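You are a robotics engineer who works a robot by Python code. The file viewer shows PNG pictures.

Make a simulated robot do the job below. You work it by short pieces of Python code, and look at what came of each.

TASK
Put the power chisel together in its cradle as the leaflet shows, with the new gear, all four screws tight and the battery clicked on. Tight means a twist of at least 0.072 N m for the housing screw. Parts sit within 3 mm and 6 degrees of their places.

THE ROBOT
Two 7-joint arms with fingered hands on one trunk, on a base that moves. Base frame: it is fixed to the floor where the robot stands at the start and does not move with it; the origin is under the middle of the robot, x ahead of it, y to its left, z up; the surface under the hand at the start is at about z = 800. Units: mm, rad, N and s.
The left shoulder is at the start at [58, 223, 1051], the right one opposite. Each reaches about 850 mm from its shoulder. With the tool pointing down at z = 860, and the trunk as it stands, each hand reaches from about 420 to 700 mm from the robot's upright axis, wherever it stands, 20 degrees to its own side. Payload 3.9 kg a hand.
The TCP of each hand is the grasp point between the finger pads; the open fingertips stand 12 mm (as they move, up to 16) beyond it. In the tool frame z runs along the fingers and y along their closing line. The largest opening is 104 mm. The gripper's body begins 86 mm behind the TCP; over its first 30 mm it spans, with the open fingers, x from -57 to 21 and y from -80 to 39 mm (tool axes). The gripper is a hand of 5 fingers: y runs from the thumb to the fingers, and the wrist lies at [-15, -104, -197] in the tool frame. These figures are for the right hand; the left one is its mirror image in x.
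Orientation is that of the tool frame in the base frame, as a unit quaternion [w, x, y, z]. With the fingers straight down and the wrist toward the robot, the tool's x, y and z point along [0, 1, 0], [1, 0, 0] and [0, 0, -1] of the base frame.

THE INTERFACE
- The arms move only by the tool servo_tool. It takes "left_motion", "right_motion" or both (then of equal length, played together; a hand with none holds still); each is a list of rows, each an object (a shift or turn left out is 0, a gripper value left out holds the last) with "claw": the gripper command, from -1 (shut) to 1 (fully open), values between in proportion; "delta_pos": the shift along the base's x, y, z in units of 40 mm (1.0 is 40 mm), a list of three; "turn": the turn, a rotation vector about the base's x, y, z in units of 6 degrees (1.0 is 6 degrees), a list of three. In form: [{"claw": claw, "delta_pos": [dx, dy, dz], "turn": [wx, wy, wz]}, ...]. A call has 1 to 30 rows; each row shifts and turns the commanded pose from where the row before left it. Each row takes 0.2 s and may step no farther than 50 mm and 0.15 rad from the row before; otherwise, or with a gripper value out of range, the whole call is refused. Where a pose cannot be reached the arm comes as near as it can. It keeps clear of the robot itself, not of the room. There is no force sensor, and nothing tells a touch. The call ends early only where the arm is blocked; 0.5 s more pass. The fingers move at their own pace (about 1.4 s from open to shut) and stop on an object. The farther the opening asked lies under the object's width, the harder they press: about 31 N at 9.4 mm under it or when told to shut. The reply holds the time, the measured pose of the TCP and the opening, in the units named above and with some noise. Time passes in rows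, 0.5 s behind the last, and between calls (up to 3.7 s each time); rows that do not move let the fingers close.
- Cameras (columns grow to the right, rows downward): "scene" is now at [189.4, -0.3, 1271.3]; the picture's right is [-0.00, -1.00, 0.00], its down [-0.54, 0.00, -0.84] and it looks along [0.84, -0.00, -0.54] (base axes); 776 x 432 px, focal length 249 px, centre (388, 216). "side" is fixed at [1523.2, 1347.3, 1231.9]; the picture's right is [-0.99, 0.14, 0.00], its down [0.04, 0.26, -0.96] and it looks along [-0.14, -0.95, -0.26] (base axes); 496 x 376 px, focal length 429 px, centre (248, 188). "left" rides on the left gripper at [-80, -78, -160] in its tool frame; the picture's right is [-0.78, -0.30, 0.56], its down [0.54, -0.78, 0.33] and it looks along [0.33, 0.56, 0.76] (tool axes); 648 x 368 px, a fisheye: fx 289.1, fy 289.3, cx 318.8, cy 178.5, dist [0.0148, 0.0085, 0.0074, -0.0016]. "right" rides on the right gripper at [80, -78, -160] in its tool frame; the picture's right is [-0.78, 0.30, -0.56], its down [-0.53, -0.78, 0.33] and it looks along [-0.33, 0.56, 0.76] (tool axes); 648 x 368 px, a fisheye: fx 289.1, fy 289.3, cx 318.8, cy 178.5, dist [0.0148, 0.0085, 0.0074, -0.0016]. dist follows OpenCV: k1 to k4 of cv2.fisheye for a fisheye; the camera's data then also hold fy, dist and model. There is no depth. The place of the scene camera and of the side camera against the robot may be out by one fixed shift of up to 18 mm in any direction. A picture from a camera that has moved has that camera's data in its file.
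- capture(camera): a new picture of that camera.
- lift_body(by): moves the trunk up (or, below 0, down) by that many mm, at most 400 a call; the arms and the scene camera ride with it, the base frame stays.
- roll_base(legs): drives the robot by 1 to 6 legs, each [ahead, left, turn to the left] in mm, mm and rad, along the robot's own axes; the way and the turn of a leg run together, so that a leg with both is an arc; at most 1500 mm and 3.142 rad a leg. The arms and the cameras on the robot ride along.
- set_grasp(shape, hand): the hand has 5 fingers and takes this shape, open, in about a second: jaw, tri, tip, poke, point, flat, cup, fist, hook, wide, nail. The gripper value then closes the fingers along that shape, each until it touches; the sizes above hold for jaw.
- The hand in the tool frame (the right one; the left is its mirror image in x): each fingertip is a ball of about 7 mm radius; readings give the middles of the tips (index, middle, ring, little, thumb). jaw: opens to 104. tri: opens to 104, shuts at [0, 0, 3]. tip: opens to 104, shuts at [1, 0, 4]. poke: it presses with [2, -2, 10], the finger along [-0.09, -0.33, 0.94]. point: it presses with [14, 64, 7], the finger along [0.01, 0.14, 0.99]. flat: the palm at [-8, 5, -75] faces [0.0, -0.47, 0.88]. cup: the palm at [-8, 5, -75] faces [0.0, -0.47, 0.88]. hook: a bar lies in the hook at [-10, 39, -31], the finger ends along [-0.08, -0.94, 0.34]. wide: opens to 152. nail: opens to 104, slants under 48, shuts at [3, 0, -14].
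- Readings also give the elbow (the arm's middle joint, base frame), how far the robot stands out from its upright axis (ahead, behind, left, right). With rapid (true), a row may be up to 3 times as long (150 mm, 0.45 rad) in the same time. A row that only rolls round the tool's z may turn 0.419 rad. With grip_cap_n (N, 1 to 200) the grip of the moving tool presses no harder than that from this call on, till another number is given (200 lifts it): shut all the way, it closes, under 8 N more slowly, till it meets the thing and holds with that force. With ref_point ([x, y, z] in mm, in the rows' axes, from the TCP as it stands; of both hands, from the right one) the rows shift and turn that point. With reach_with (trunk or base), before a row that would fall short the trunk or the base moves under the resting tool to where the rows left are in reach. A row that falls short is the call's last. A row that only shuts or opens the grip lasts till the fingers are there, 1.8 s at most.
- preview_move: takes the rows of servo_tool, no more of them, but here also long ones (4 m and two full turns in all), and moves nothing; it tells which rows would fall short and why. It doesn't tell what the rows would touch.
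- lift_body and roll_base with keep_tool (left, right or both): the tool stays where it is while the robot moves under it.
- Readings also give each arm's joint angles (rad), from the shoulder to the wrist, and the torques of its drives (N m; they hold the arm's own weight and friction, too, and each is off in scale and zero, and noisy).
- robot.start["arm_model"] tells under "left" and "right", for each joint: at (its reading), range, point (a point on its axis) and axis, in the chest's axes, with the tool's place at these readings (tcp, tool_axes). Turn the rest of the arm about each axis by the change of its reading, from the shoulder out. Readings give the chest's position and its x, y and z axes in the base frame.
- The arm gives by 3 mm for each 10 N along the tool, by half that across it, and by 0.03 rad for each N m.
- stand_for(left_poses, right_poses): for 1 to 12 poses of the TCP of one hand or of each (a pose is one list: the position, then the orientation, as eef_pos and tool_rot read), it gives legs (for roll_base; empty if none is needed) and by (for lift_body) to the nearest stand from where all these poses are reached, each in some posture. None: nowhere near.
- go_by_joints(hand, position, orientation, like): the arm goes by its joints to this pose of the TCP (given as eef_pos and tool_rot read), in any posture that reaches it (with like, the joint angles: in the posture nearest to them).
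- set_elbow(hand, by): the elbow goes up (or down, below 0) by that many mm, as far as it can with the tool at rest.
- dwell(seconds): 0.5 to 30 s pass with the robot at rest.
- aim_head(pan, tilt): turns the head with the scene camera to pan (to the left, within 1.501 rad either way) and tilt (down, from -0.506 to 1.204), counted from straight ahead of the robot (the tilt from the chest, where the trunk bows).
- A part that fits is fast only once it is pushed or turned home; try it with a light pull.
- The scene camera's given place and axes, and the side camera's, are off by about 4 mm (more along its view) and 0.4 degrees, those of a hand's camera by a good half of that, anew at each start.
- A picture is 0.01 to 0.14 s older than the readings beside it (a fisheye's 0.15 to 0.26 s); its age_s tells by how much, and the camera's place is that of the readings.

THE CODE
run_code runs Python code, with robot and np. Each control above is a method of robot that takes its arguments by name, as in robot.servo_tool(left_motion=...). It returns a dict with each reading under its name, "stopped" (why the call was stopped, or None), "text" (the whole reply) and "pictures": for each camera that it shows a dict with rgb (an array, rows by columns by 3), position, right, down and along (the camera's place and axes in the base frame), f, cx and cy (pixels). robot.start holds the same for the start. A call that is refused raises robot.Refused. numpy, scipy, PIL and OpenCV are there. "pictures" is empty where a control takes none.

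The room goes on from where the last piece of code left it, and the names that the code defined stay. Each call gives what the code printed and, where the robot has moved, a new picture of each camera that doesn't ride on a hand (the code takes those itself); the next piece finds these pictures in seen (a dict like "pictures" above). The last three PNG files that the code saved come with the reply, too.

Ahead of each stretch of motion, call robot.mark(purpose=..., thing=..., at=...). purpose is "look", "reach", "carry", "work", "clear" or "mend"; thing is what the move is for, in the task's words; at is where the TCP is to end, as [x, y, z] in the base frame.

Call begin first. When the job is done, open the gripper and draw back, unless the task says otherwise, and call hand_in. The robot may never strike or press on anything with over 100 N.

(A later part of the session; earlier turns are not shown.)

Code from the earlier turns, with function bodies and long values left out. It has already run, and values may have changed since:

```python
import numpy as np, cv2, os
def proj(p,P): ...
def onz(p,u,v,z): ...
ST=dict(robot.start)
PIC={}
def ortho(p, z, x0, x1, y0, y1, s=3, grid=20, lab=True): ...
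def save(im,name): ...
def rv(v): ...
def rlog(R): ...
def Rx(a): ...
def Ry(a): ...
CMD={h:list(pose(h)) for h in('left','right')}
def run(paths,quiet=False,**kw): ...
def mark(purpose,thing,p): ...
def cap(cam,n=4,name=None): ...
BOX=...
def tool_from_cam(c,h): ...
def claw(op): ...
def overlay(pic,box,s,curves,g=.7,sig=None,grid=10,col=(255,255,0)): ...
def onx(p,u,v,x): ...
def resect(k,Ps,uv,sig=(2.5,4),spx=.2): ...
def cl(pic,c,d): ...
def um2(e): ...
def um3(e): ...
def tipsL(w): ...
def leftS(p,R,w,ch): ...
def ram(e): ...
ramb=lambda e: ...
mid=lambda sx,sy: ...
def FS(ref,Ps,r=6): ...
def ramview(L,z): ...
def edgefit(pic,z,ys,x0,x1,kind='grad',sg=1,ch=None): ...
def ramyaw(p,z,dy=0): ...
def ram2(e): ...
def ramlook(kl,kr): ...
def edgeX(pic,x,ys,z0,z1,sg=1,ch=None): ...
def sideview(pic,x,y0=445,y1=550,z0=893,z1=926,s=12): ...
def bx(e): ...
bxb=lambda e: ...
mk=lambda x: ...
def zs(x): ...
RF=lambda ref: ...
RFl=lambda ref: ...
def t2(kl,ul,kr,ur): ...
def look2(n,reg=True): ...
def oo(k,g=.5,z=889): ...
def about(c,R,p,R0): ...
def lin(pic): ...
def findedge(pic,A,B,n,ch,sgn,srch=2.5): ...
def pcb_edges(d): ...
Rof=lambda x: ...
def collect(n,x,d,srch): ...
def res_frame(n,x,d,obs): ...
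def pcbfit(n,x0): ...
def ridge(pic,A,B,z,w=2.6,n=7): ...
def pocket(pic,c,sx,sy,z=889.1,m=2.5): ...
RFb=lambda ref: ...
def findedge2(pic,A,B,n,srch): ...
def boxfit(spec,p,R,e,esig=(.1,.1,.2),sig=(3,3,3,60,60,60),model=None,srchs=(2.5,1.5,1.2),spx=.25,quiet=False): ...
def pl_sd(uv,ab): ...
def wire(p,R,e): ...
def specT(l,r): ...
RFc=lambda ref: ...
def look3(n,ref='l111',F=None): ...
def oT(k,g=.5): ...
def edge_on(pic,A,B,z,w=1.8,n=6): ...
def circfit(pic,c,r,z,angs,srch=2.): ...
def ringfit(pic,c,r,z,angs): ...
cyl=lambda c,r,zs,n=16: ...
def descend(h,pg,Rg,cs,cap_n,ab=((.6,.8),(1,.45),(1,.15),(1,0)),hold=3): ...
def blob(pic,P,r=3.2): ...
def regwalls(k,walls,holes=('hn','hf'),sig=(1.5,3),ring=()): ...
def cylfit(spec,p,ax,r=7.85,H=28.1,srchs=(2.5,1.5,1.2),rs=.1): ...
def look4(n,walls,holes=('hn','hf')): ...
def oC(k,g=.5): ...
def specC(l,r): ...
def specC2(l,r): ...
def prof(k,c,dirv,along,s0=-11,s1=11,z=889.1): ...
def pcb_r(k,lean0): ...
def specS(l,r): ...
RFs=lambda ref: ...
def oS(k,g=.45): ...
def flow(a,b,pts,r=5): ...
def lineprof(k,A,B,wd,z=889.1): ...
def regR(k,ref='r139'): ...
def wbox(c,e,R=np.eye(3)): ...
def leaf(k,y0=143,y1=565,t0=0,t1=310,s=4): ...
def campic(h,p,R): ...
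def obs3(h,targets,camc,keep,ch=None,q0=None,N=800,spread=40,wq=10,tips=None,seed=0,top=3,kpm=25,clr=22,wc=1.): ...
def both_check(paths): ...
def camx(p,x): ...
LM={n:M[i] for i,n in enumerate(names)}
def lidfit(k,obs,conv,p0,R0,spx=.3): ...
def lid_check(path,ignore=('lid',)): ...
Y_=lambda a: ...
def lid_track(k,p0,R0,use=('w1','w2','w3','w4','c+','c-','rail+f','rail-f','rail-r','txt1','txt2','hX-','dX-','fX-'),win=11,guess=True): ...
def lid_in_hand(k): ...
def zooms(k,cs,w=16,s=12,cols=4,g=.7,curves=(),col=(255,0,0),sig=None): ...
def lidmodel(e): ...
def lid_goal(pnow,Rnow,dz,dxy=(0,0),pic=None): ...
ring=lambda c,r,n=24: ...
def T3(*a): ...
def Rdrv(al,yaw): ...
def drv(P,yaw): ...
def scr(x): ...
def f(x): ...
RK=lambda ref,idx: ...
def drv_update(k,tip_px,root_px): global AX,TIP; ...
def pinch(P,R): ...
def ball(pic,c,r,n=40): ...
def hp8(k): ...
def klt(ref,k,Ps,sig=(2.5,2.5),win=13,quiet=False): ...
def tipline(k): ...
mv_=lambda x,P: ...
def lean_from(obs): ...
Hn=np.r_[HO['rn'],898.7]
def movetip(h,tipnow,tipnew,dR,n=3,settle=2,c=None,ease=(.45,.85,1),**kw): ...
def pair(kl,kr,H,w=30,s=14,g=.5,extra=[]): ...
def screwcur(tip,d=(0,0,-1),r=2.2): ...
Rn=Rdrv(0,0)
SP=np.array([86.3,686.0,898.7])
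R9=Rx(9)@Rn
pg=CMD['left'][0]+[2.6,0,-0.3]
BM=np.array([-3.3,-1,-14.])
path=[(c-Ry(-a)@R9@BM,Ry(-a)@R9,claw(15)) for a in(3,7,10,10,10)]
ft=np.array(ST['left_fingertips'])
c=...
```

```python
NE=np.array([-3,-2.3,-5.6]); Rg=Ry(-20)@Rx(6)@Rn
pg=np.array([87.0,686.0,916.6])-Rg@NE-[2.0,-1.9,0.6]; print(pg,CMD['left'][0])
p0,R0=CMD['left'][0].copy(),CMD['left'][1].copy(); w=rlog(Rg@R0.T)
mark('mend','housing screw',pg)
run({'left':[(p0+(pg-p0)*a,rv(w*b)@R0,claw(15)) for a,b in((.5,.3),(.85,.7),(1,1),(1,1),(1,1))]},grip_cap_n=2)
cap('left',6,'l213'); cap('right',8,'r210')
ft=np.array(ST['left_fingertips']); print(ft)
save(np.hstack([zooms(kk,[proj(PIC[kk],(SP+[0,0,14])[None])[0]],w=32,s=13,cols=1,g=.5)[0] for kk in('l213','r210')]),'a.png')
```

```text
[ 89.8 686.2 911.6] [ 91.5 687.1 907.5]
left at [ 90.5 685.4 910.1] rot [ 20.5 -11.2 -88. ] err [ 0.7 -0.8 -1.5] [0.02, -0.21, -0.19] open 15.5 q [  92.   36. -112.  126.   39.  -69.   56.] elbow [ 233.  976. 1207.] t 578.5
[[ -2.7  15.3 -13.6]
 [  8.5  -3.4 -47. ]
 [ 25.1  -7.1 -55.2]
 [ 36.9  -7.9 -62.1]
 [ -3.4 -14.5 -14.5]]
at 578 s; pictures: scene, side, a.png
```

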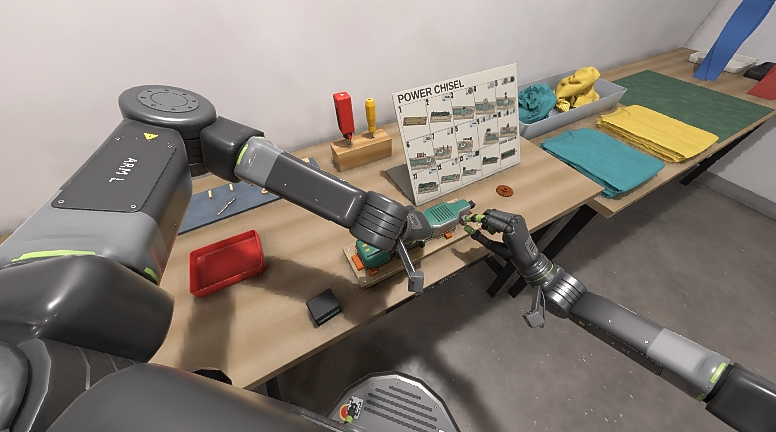

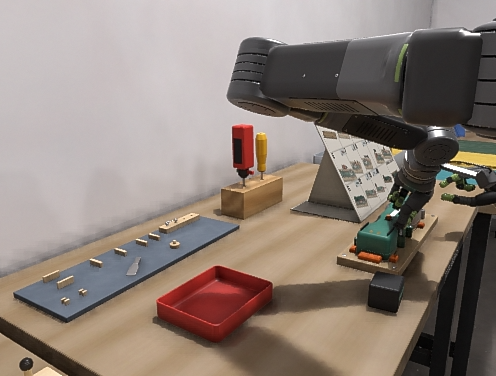

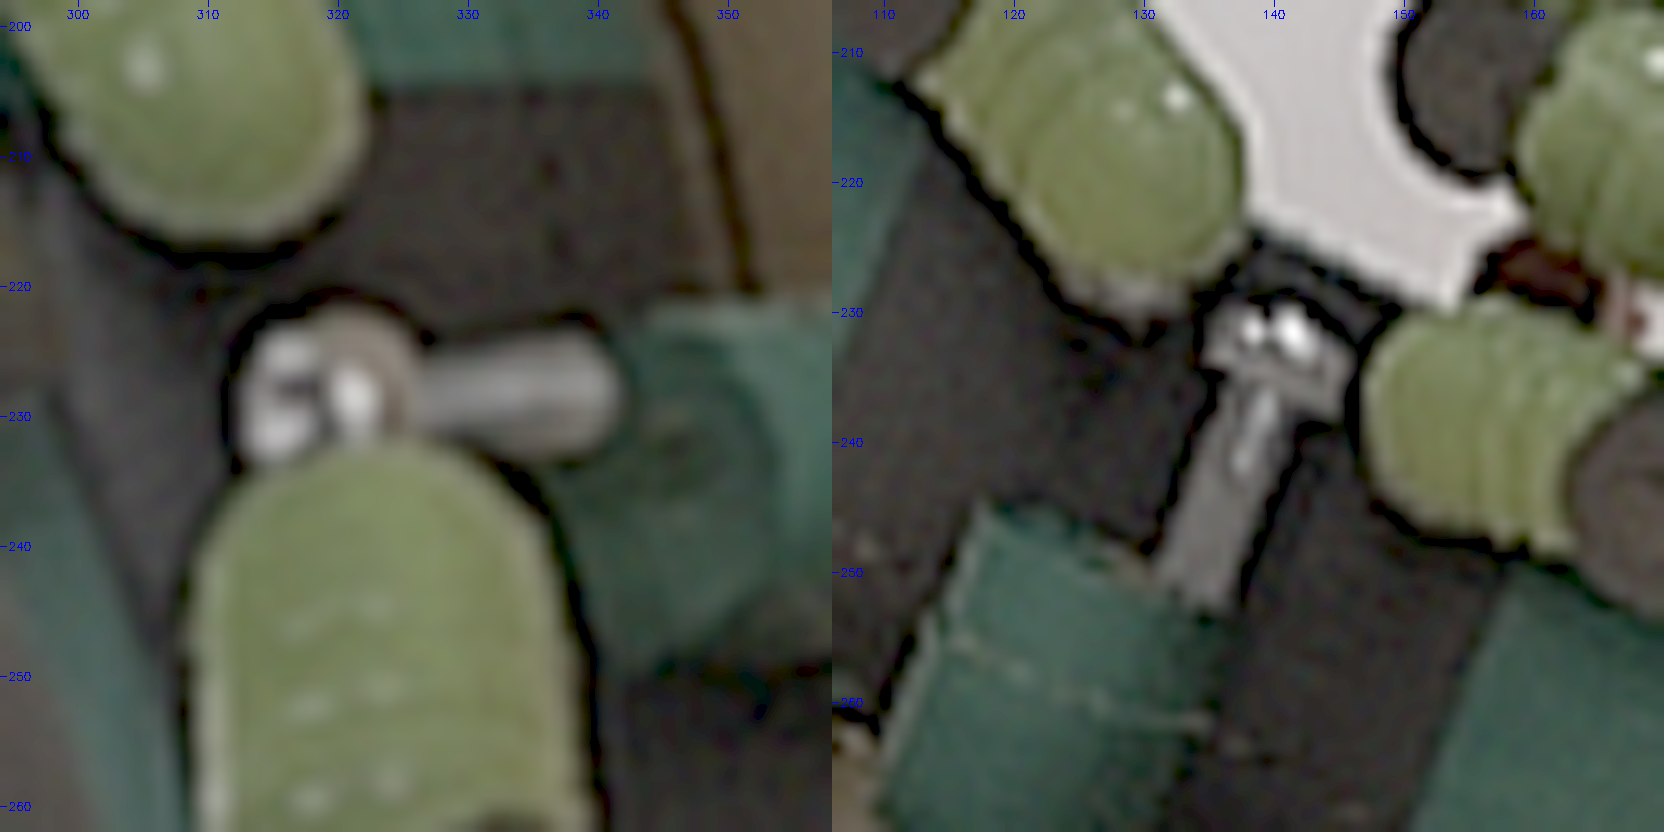

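```python
HD=SP+[0,0,18.4]
resect('l213',[HD],[(319.0,228.6)],sig=(2,1.2)); resect('r210',[HD],[(140.3,233.6)],sig=(2,1.2))
def nailsee(kl,kr,ut,ui):
    pt,Rt=tool_from_cam(PIC[kl],'left'); out=[]
    for uv,xt in((ut,0.5),(ui,-6.5)):
        c=PIC[kr]['position']; d=onx(PIC[kr],*uv,86)-c; ct=Rt.T@(c-pt); dt=Rt.T@d; out.append((ct+dt*(xt-ct[0])/dt[0]).round(1))
    return out
pt,Rt=tool_from_cam(PIC['l213'],'left'); print(pt,CMD['left'][0],'NE',pt+Rt@NE,'balls',pt+Rt@BM,'head in tool',Rt.T@(HD-pt),nailsee('l213','r210',(131.7,230.7),(147,244)))
cur=[np.array([pt+Rt@np.array([x,y,-5.6]) for x in np.linspace(-6.5,.5,8)]) for y in(-10.8,11.2)]+[np.array([pt+Rt@np.array([-3,y,-5.6]) for y in np.linspace(-10.8,11.2,23)])]
save(np.hstack([zooms(kk,[proj(PIC[kk],(SP+[0,0,18])[None])[0]],w=22,s=19,cols=1,g=.5,curves=cur)[0] for kk in('l213','r210')]),'a.png')
```

```text
resect [-0.1  2.2 -1.   0.1  0.   0.1] [[0.0, 0.0]]
resect [-0.1  0.2  0.1  0.  -0.   0. ] [[-0.0, -0.0]]
[ 90.3 685.9 910.7] [ 89.8 686.2 911.6] NE [ 85.5 687.6 915.2] balls [ 82.4 685.5 922.8] head in tool [-1.6 -0.9 -7.3] [array([  0.5, -11.2,  -3.9]), array([-6.5, 11. , -4.8])]
at 578 s; pictures: a.png
```

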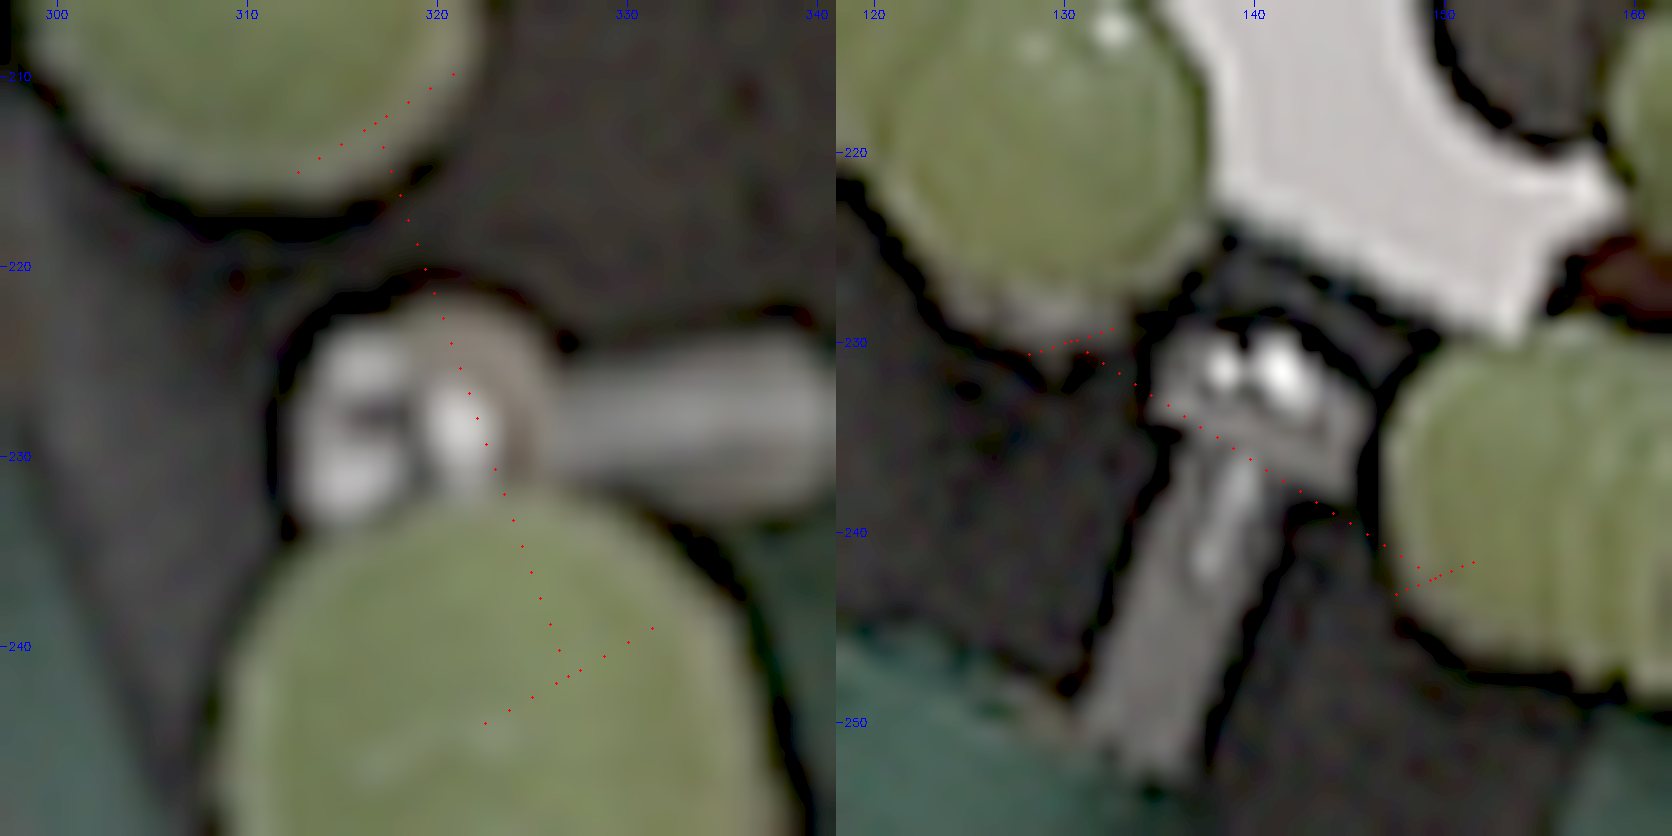

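```python
pg=CMD['left'][0]+[1.8,-1.0,1.7]; mark('mend','housing screw',pg)
run({'left':[(pg,Rg,claw(15))]*2},grip_cap_n=2,quiet=True)
run({'left':[(pg,Rg,claw(1))]*2})
cap('left',6,'l214'); cap('right',8,'r211')
ft=np.array(ST['left_fingertips']); print(ft)
save(np.hstack([zooms(kk,[proj(PIC[kk],(SP+[0,0,14])[None])[0]],w=32,s=13,cols=1,g=.5)[0] for kk in('l214','r211')]),'a.png')
```

```text
left at [ 91.7 684.5 913.8] rot [ 20.3 -11.4 -88.2] err [ 0.1 -0.7  0.5] [-0.16, -0.27, -0.44] open 0.8 q [  92.   36. -112.  126.   39.  -68.   55.] elbow [ 233.  977. 1209.] t 580.5
[[ -4.7   4.8 -14. ]
 [  9.3  -4.5 -50.3]
 [ 24.5  -6.9 -59.1]
 [ 35.4  -7.8 -64.2]
 [ -2.7  -8.9 -16.1]]
at 581 s; pictures: scene, side, a.png
```

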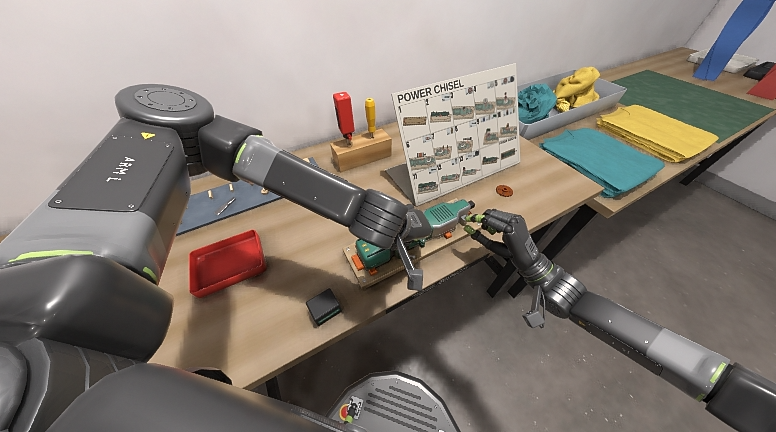

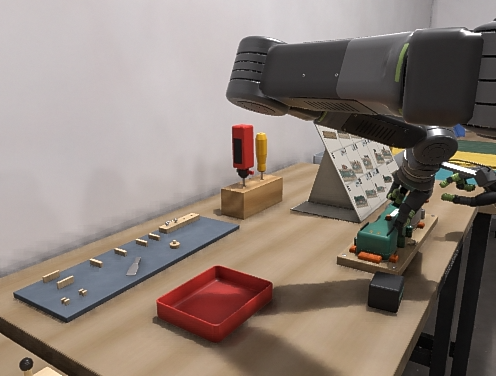

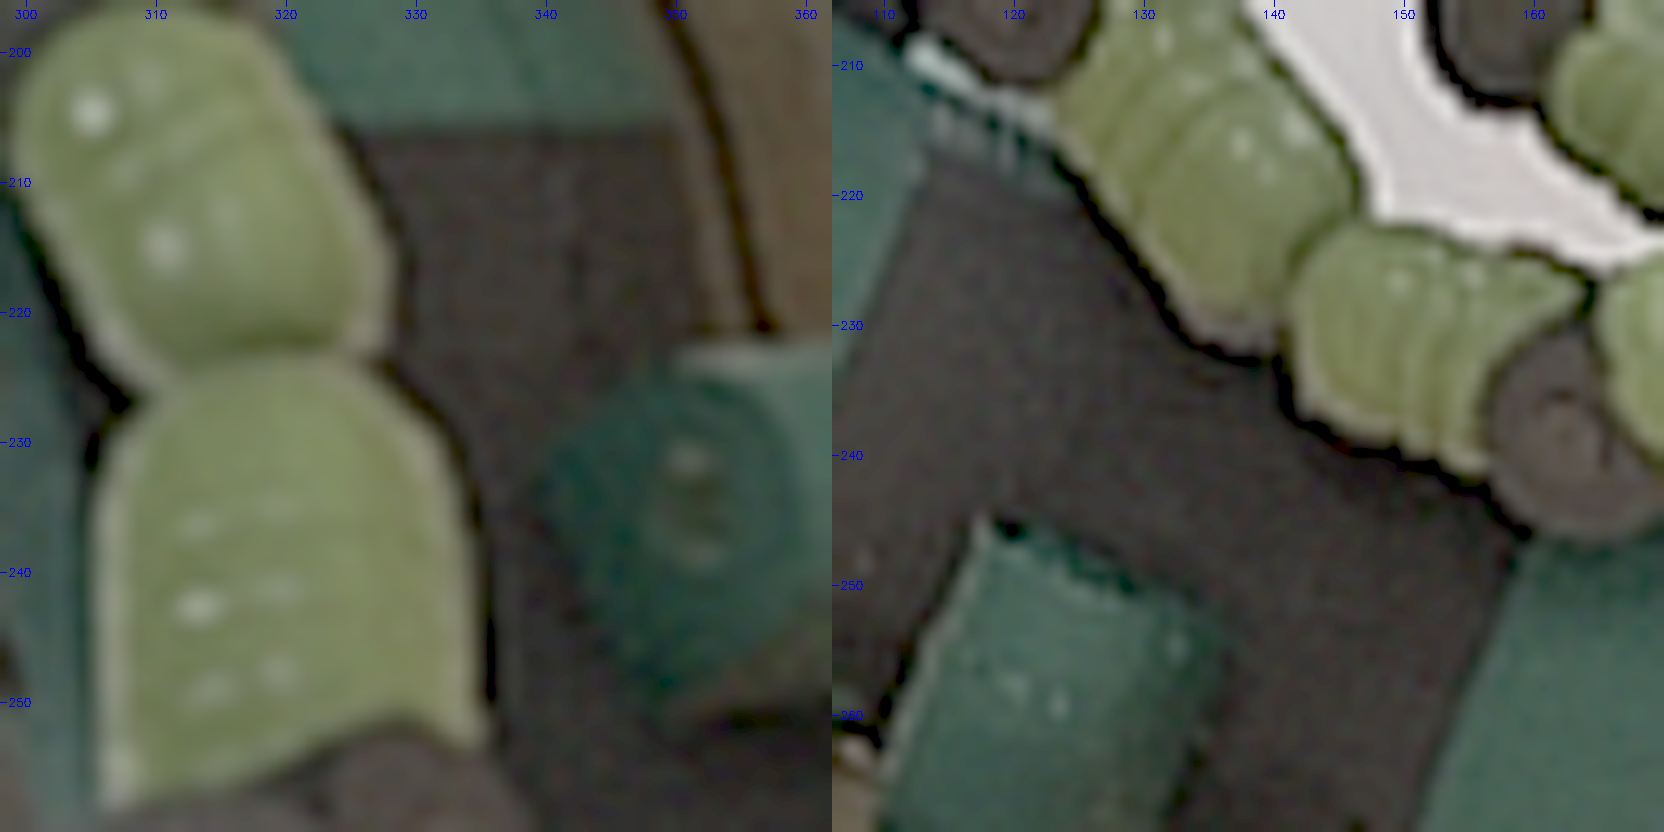

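```python
cap('scene',6,'s20'); cap('side',6,'d34')
save(overlay(PIC['l214'],(200,60,520,368),4,[],g=.55,grid=20),'a.png')
save(overlay(PIC['r211'],(0,170,400,368),4,[],g=.55,grid=20),'b.png')
save(np.hstack([overlay(PIC['s20'],(330,190,490,320),6,[],g=.7,grid=20),overlay(PIC['d34'],(330,180,470,310),6,[],g=.7,grid=20)]),'c.png')
```

```text
at 581 s; pictures: a.png, b.png, c.png
```

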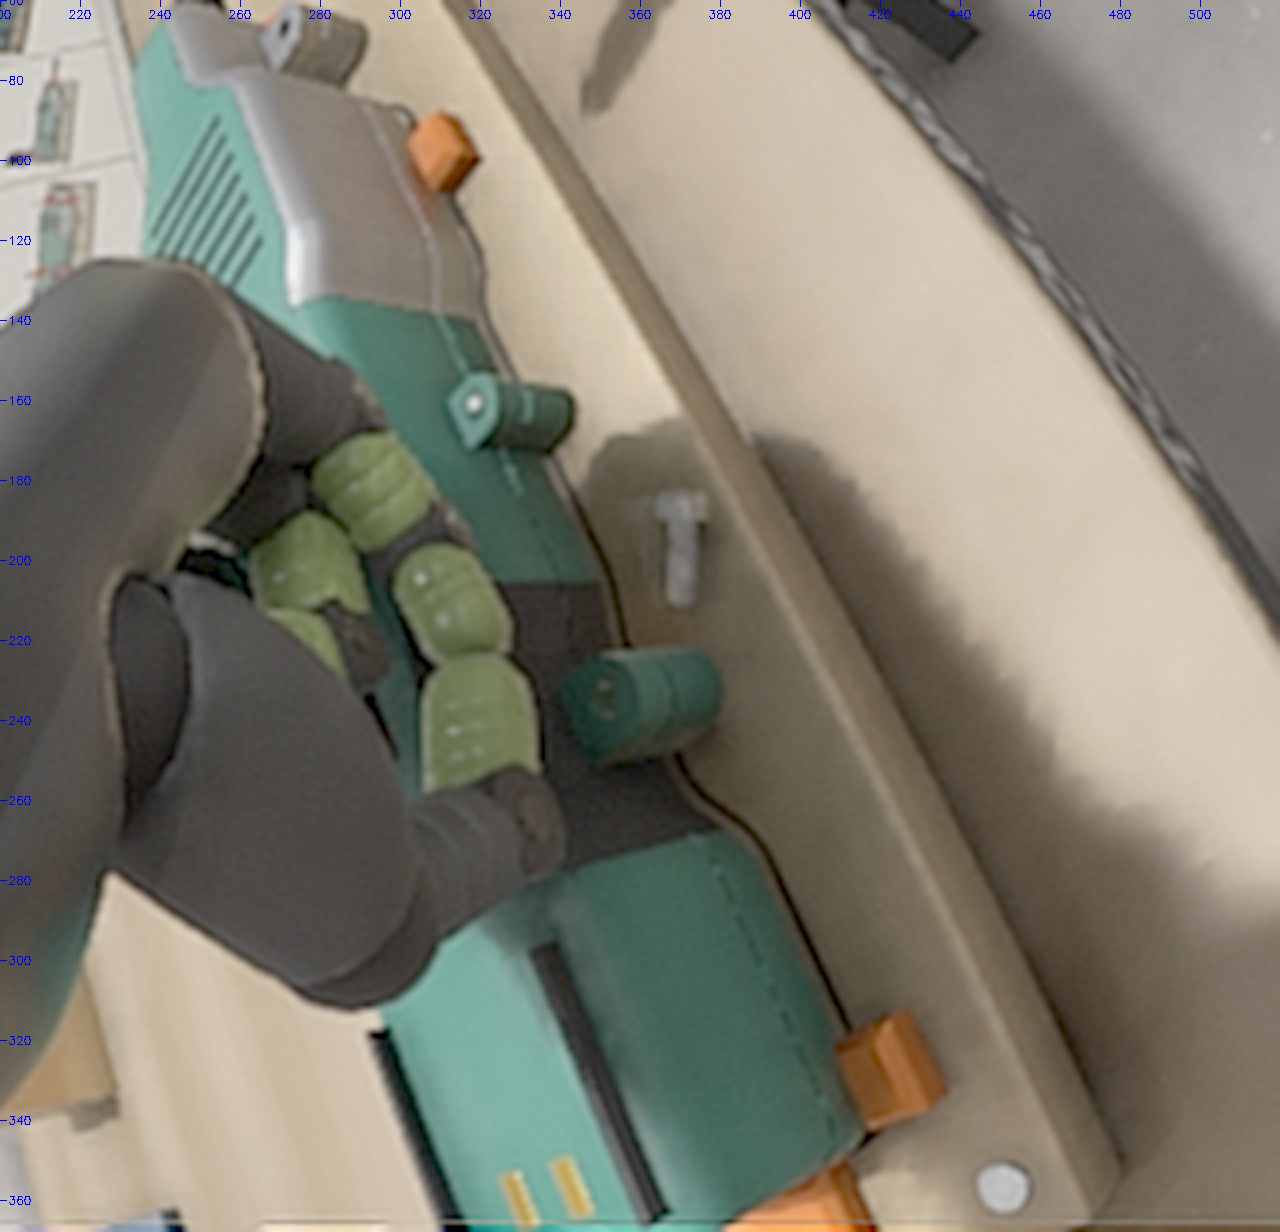

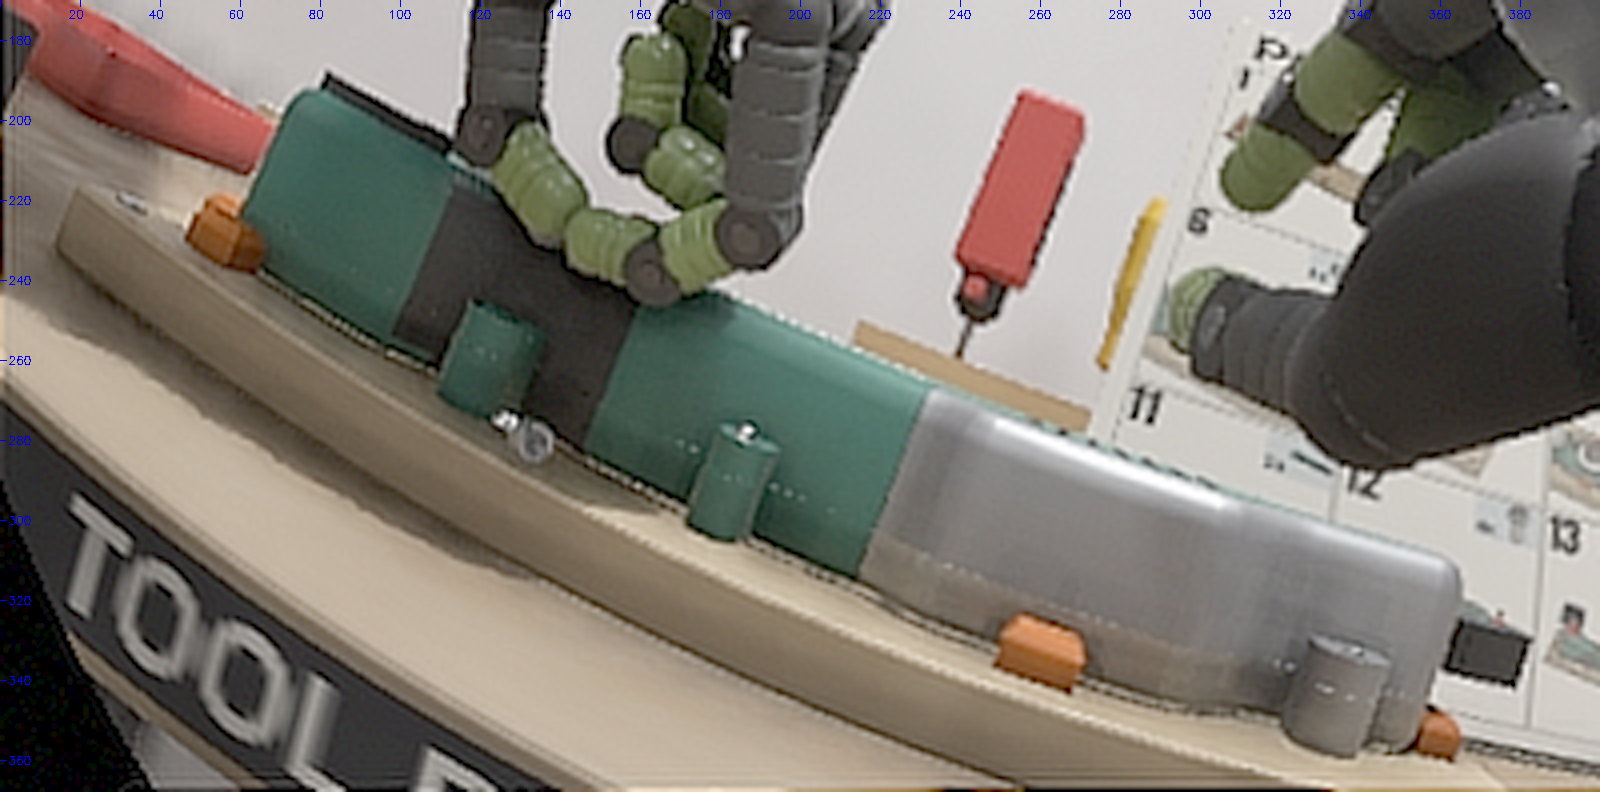

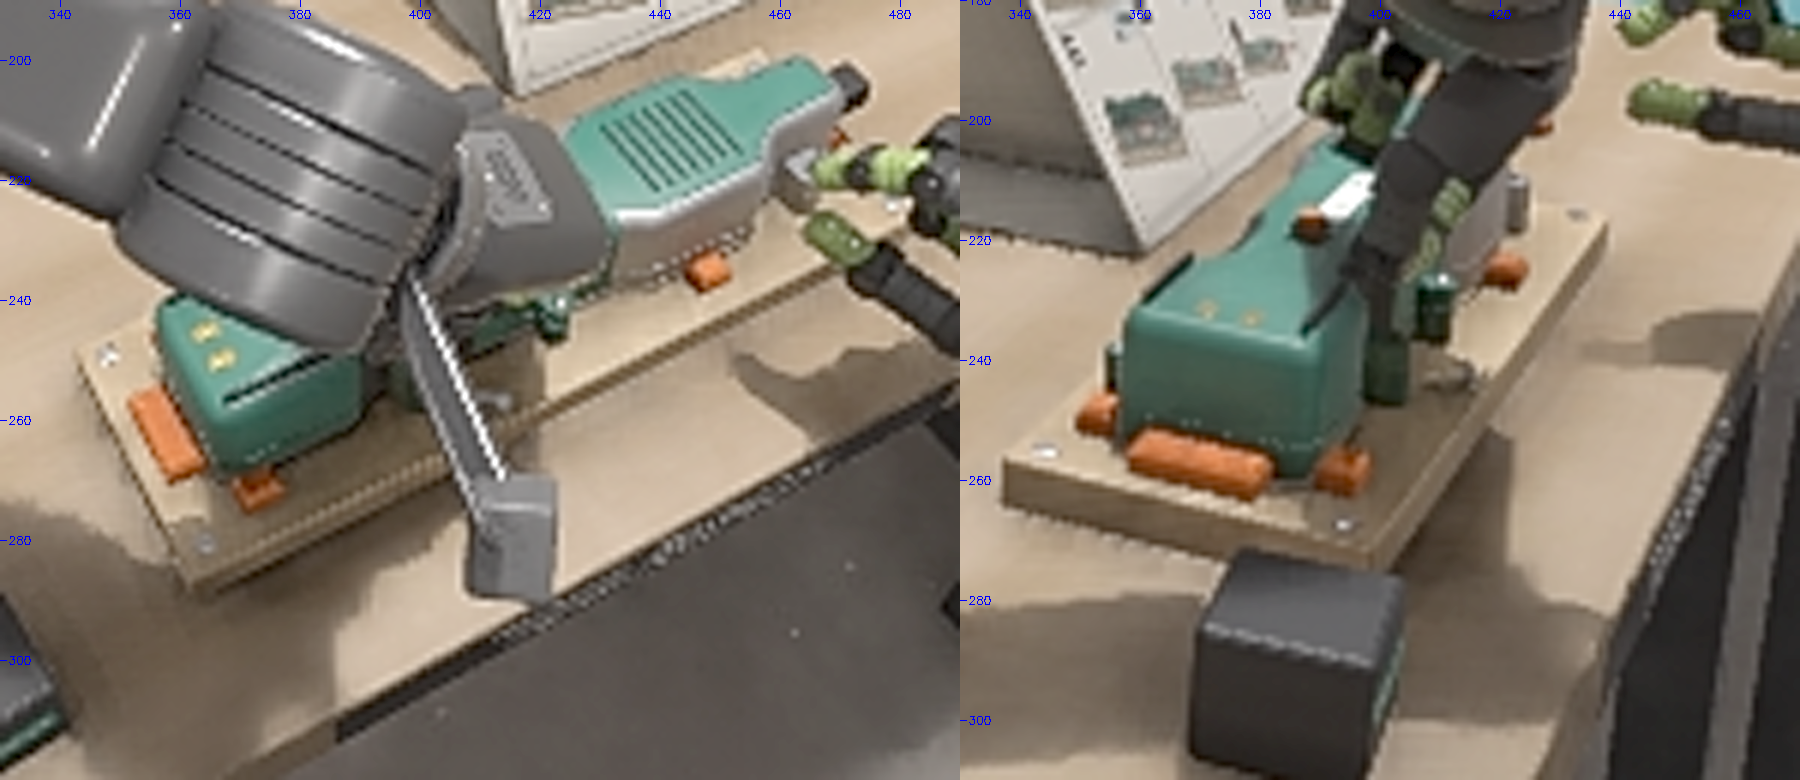

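```python
print({k_:np.round(v,1).tolist() for k_,v in LM.items()})
resect('l214',[Hn,LM['dX-'],LM['rail-f'],LM['c+'],LM['c-']] if False else [Hn,[82.9,629.3,898.7],[89.2,496.3,898.7],[108,764.1,923.4],[122,764.2,923.6]],[(351.4,234.8),(319,161),(271.5,68.3),(343.2,356.8),(329.8,359.8)],sig=(2.5,2),spx=.5)
resect('r211',[Hn],[(125.9,249.5)],sig=(2,1.2))
im,conv=zooms('l214',[(370,197)],w=22,s=18,cols=1,g=.55); im2,conv2=zooms('r211',[(130,277)],w=22,s=18,cols=1,g=.55)
save(np.hstack([im,im2]),'a.png')
save(ortho(PIC['l214'],876.8,30,130,600,760,s=7,grid=10),'b.png')
```

```text
{'hX+': [83.5, 692.3, 898.7], 'hX-': [147.3, 692.6, 898.7], 'dX+': [82.9, 629.3, 898.7], 'dX-': [152.7, 749.4, 898.8], 'w1': [109.4, 687.6, 923.8], 'w2': [121.7, 687.7, 923.8], 'w3': [121.9, 673.4, 924.0], 'w4': [109.6, 673.2, 923.9], 'c+': [108.0, 764.1, 923.4], 'c-': [122.0, 764.2, 923.6], 'rail+f': [90.7, 727.6, 927.8], 'rail-f': [139.7, 728.1, 927.7], 'rail+r': [90.1, 771.2, 928.2], 'rail-r': [139.7, 771.6, 928.0], 'txt1': [110.9, 656.0, 924.1], 'txt2': [121.1, 656.0, 924.1], 'txt3': [121.9, 603.3, 923.9], 'txt4': [111.5, 602.9, 924.6], 'fX+': [89.4, 496.2, 898.7], 'fX-': [144.3, 496.8, 898.7]}
resect [-1.6 -0.3  0.5 -0.5  0.1 -0.5] [[-0.1, 0.1], [0.0, 0.1], [-0.0, -0.4], [0.0, -0.3], [0.1, 0.2]]
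resect [-0.2  0.4  0.1  0.  -0.   0. ] [[-0.0, -0.0]]
at 581 s; pictures: a.png, b.png
```

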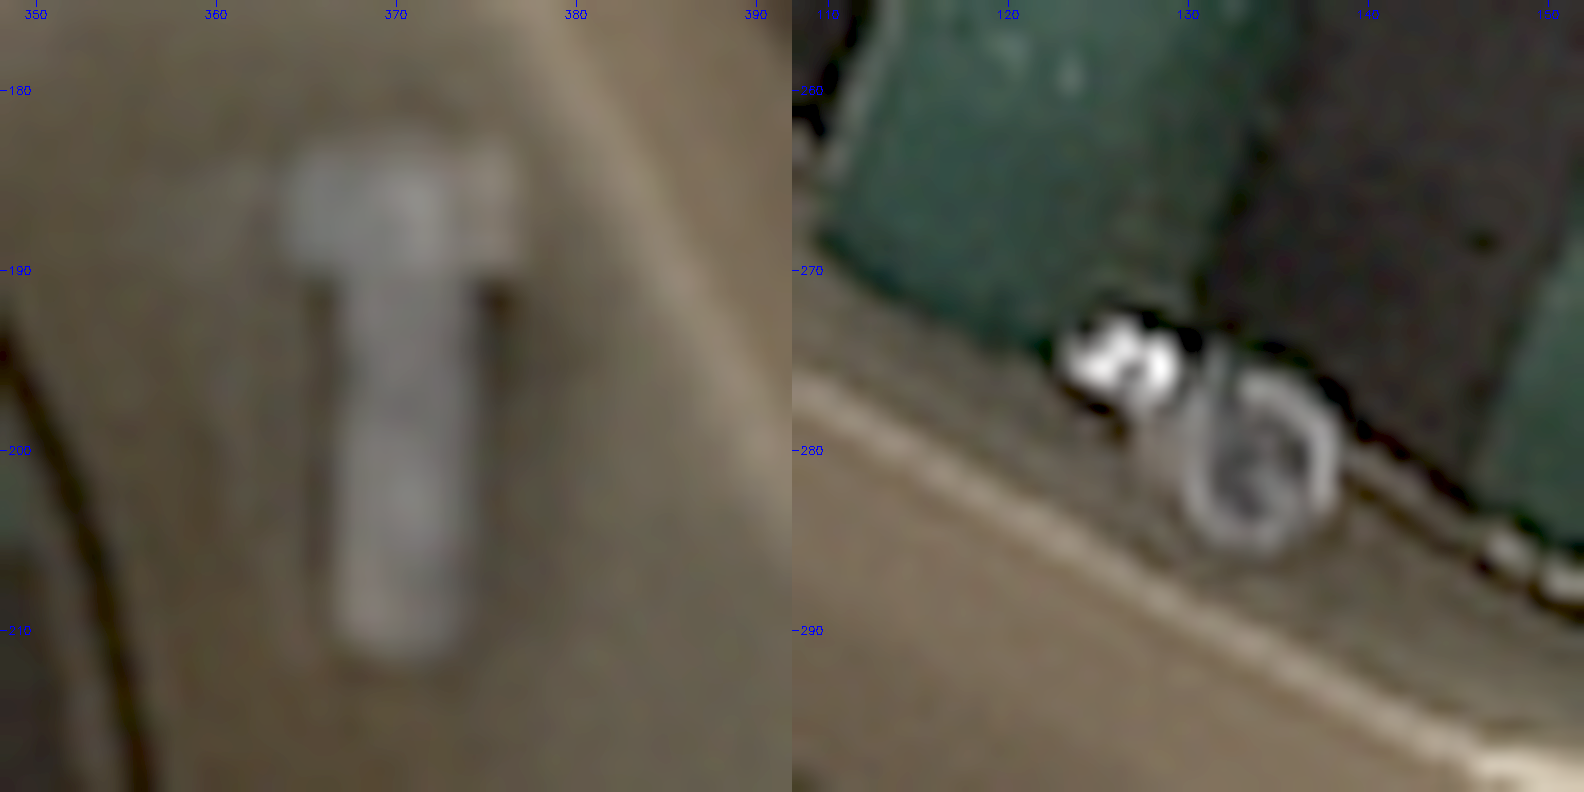

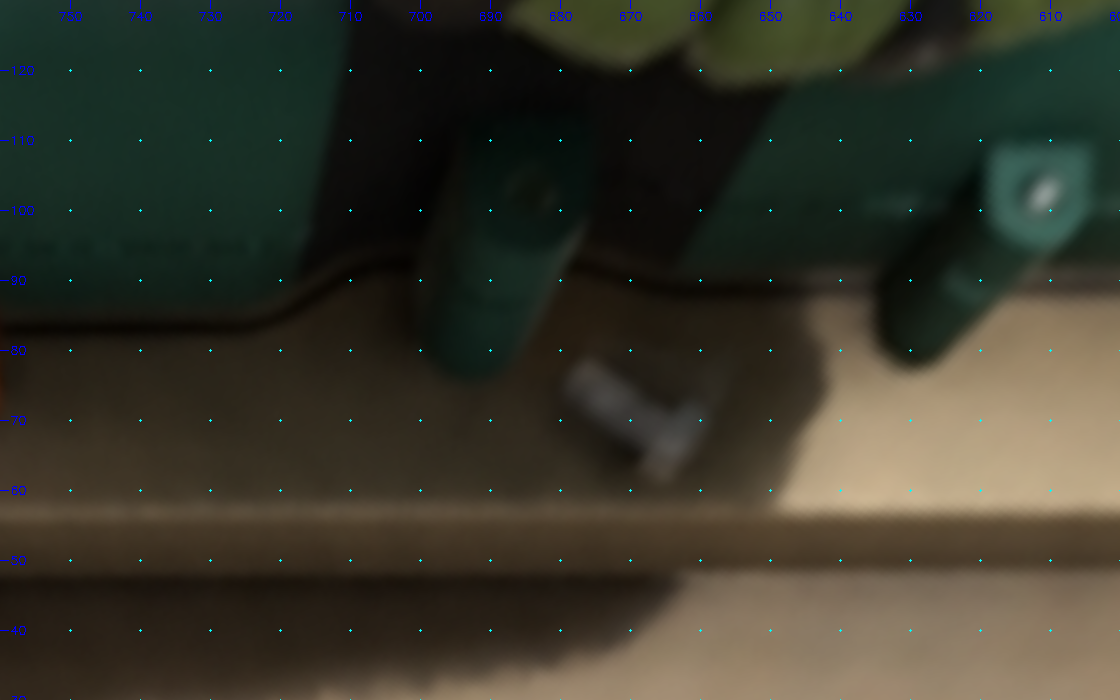

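```python
print('head top',t2('l214',(370.3,183),'r211',(134,280.7))); print('tip',t2('l214',(370.2,211),'r211',(125,274.8)))
print(onz(PIC['l214'],370.2,186.5,881.3).round(1),onz(PIC['l214'],370.2,211,879.3).round(1),onz(PIC['l214'],364,187,881.3).round(1),onz(PIC['l214'],376.5,187,881.3).round(1))
save(np.hstack([overlay(PIC['l214'],(220,110,360,320),5,[],g=.5),overlay(PIC['r211'],(90,60,270,270),5,[],g=.5)]),'a.png')
print([(k_,PIC[k_]['position'].round().tolist()) for k_ in PIC if k_[0]=='l' and k_[1:].isdigit() and 140<=int(k_[1:])<=175])
```

```text
head top (array([ 61.7, 664.1, 882.6]), [array([-0.1, -0. ]), array([-0.1,  0. ])])
tip (array([ 74.2, 679.6, 880.4]), [array([-0.2, -0.1]), array([-0.2,  0.1])])
[ 63.9 665.6 881.3] [ 74.8 679.3 879.3] [ 68.9 662.5 881.3] [ 59.4 669.1 881.3]
[('l140', [47.0, 589.0, 1070.0]), ('l141', [27.0, 580.0, 1056.0]), ('l142', [29.0, 582.0, 1057.0]), ('l143', [28.0, 582.0, 1054.0]), ('l144', [26.0, 578.0, 1050.0]), ('l145', [42.0, 597.0, 1063.0]), ('l146', [404.0, 1197.0, 1075.0]), ('l147', [401.0, 1192.0, 1054.0]), ('l148', [401.0, 1192.0, 1076.0]), ('l149', [30.0, 603.0, 1062.0]), ('l150', [32.0, 604.0, 1059.0]), ('l151', [42.0, 624.0, 1062.0]), ('l152', [41.0, 621.0, 1063.0]), ('l153', [39.0, 623.0, 1061.0]), ('l154', [40.0, 624.0, 1065.0]), ('l155', [88.0, 644.0, 1132.0]), ('l156', [289.0, 697.0, 1119.0]), ('l157', [286.0, 690.0, 1042.0]), ('l158', [270.0, 705.0, 1096.0]), ('l159', [201.0, 704.0, 1123.0]), ('l160', [197.0, 715.0, 1083.0]), ('l161', [196.0, 716.0, 1070.0]), ('l162', [196.0, 715.0, 1071.0]), ('l163', [197.0, 720.0, 1113.0]), ('l164', [267.0, 723.0, 1070.0]), ('l165', [313.0, 724.0, 1037.0]), ('l166', [314.0, 723.0, 1111.0]), ('l167', [363.0, 870.0, 1075.0]), ('l168', [364.0, 868.0, 1063.0]), ('l169', [363.0, 869.0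, 1060.0]), ('l170', [362.0, 869.0, 1086.0]), ('l171', [364.0, 866.0, 1053.0]), ('l172', [366.0, 867.0, 1084.0]), ('l173', [317.0, 719.0, 1111.0]), ('l174', [316.0, 721.0, 1043.0]), ('l175', [398.0, 758.0, 1035.0])]
at 581 s; pictures: a.png
```

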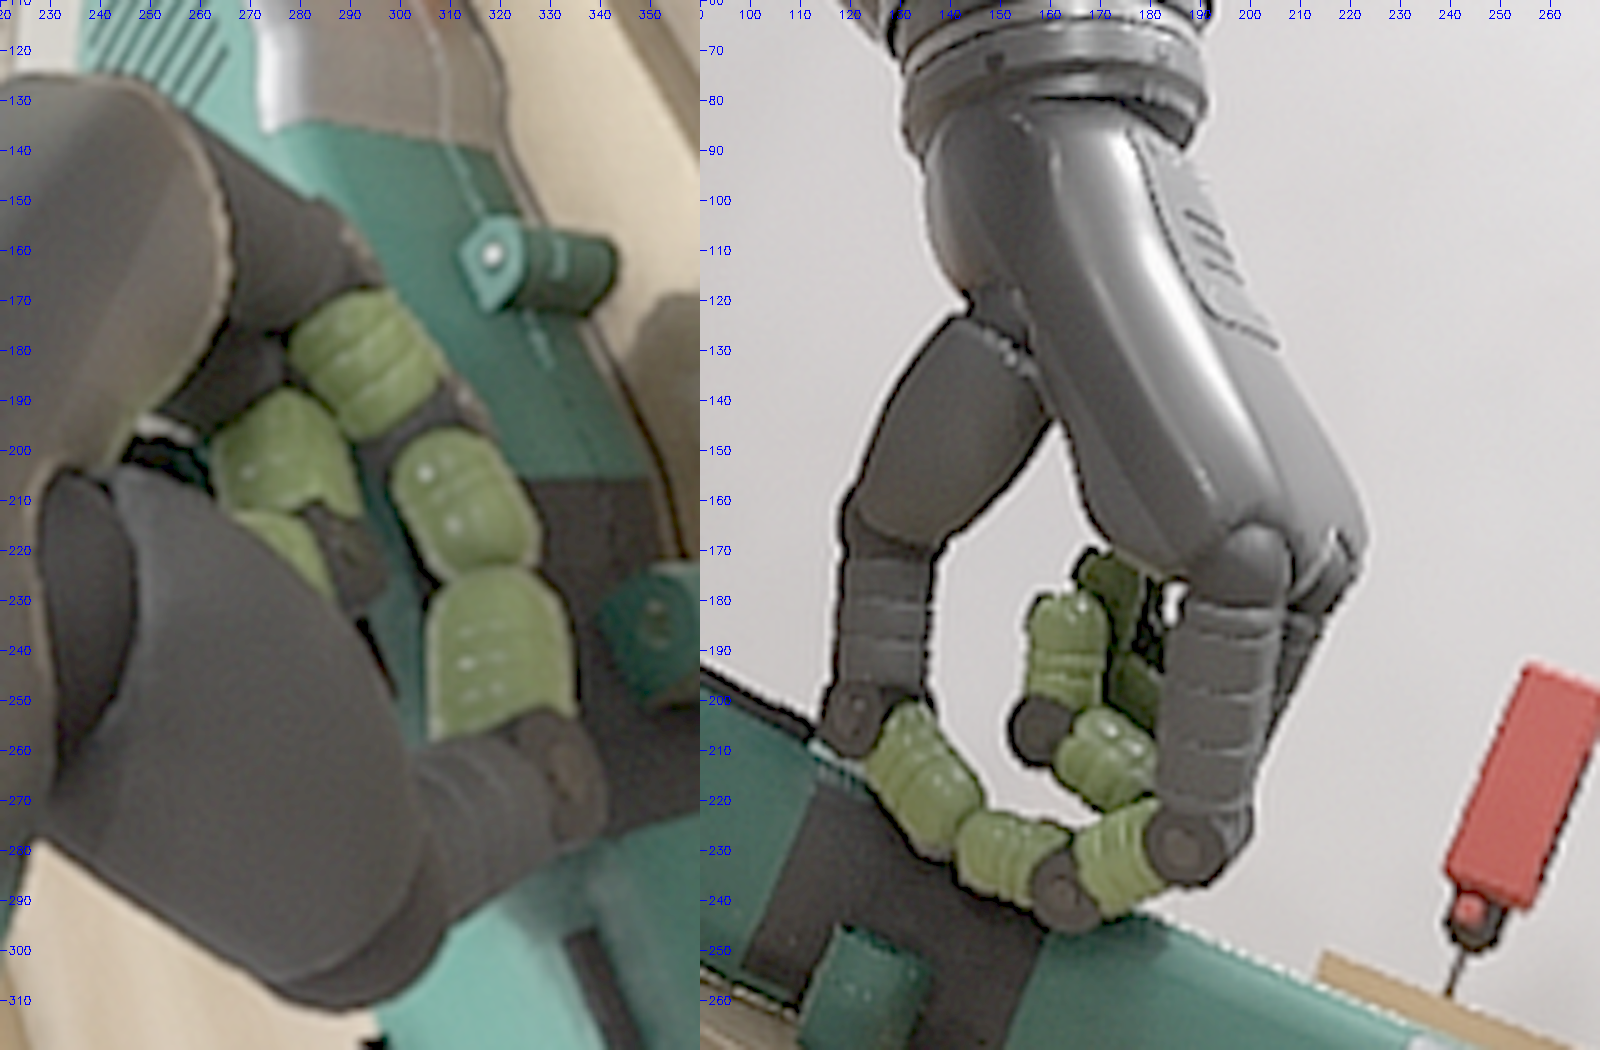

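```python
pt,Rt=tool_from_cam(PIC['l214'],'left')
for n,a,b in(('iDIP',(312,192),(162.5,239.5)),('iPIP',(290,158),(186.3,230)),('tIP',(333,266),(120.5,204)),('mDIP',(289,220),(157.5,206.5))):
    P_,r_=t2('l214',a,'r211',b); print(n,(Rt.T@(P_-pt)).round(1),np.round(r_,1).tolist())
# rays of the right camera through further joints, cut with planes x=const of the tool frame
def intool(kr,uv,xt):
    c=PIC[kr]['position']; d=onx(PIC[kr],*uv,86)-c; ct=Rt.T@(c-pt); dt=Rt.T@d; return (ct+dt*(xt-ct[0])/dt[0]).round(1)
for n,uv in(('iMCP',(198,173)),('tMCP',(127,165)),('tCMC',(152,128)),('mMCP',(214,175))): print(n,[intool('r211',uv,x_) for x_ in(-15,0,15)])
save(ortho(PIC['l214'],876.8,40,130,440,800,s=5,grid=10),'a.png')
save(ortho(PIC['l155'],923.9,60,180,440,800,s=5,grid=10),'b.png')
```

```text
iDIP [ -9.1  21.  -13.9] [[0.5, 0.2], [0.4, -0.2]]
iPIP [-12.   38.7 -33.4] [[0.6, 0.3], [0.5, -0.2]]
tIP [ -7.9 -31.2 -19.5] [[-1.2, -0.4], [-0.8, 0.2]]
mDIP [  1.8   0.8 -33. ] [[0.1, 0.0], [0.0, -0.0]]
iMCP [array([-15. ,  30.2, -79. ]), array([  0. ,  24.6, -76.4]), array([ 15. ,  19.1, -73.9])]
tMCP [array([-15. , -33.3, -55.9]), array([ -0. , -43.3, -51.7]), array([ 15. , -53.4, -47.5])]
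tCMC [array([-15. , -24.2, -93.2]), array([  0. , -33.6, -91.6]), array([ 15. , -43.1, -90.1])]
mMCP [array([-15. ,  42.7, -83.3]), array([  0. ,  38.1, -81.1]), array([ 15. ,  33.4, -78.8])]
at 581 s; pictures: a.png, b.png
```

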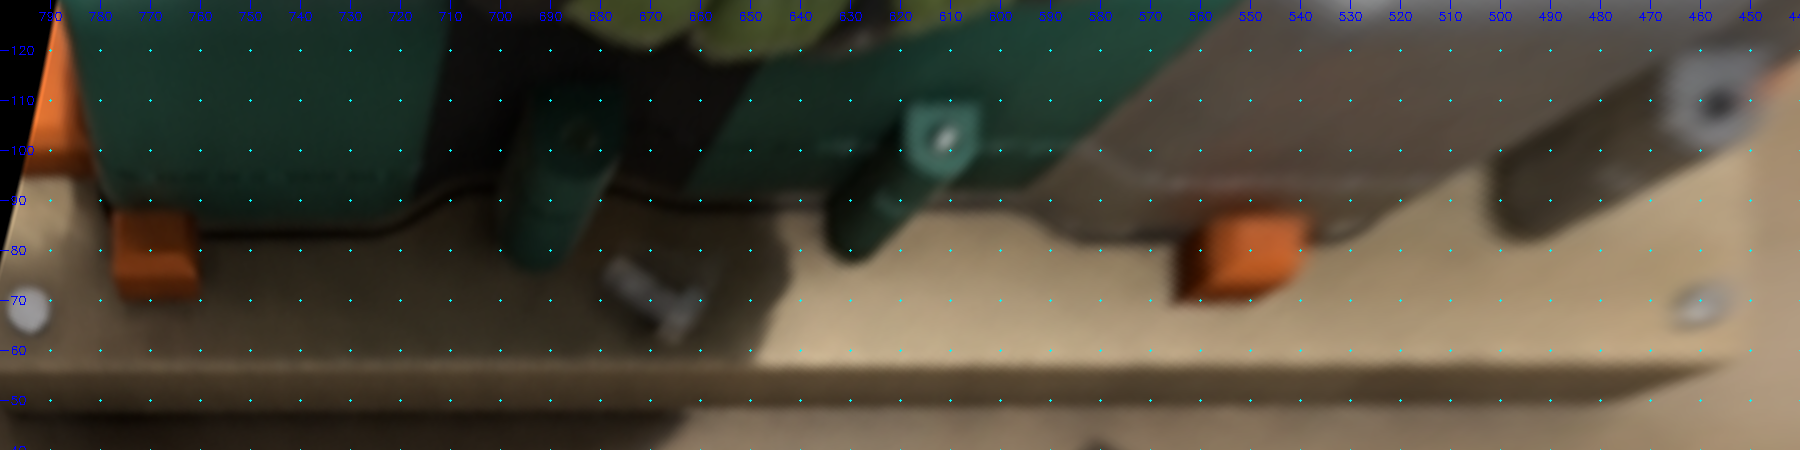

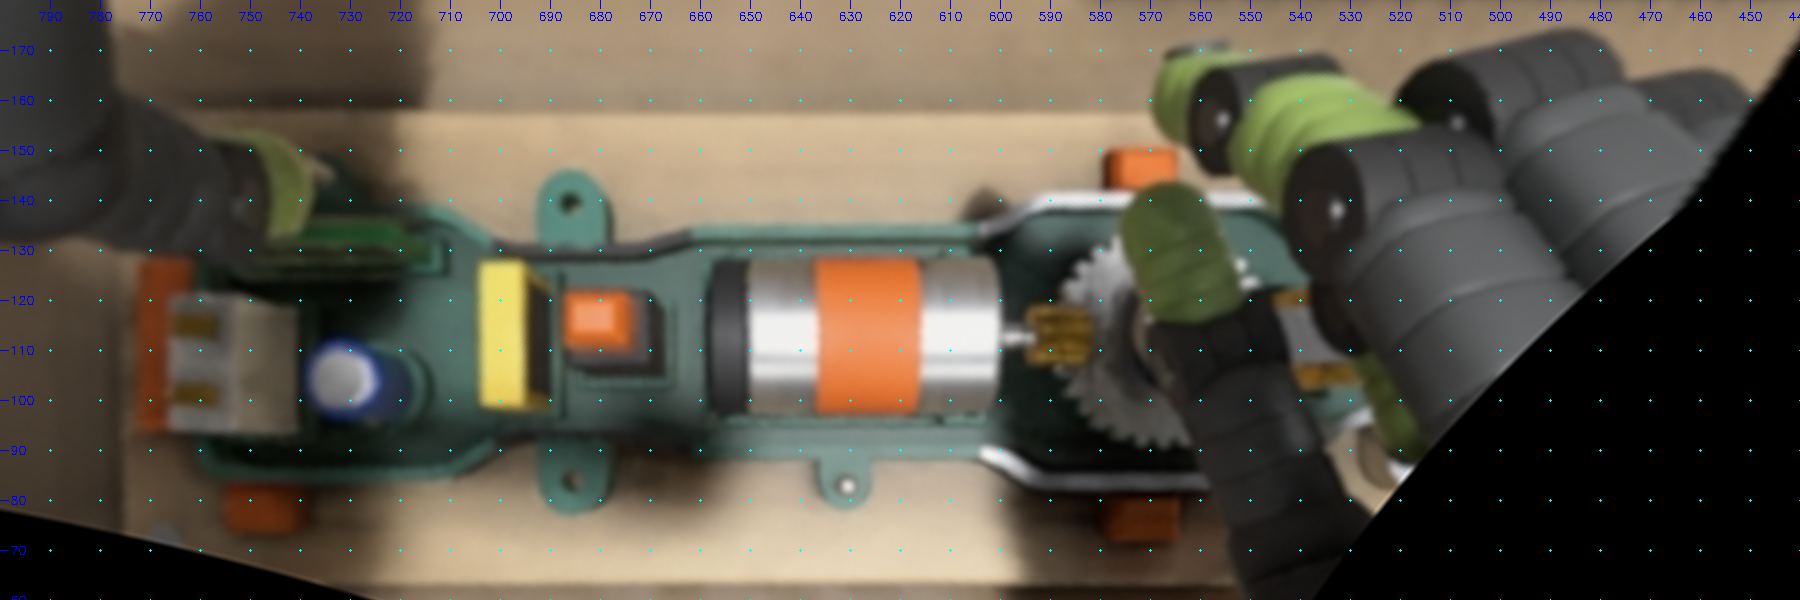

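```python
save(np.hstack([overlay(PIC['l197'],(230,130,370,300),6,[],g=.45),overlay(PIC['r211'],(280,130,420,300),6,[],g=.45)]),'a.png')
print(ST['right_fingertips'],ST['right_opening'])
print(BOX)
```

```text
[[0.3, 13.7, 4.0], [-8.9, -4.0, -47.2], [-24.9, -7.3, -54.5], [-35.7, -8.1, -62.5], [1.3, -12.9, 2.7]] 10.7
{'cradle': ([57, 450, 860], [174, 805, 892]), 'bat': ([25, 850, 860], [82, 915, 905]), 'red': ([215, 955, 860], [340, 1120, 895]), 'works': ([83, 468, 880], [150, 781, 929]), 'btn': ([108, 673, 880], [124, 688, 933])}
at 581 s; pictures: a.png
```

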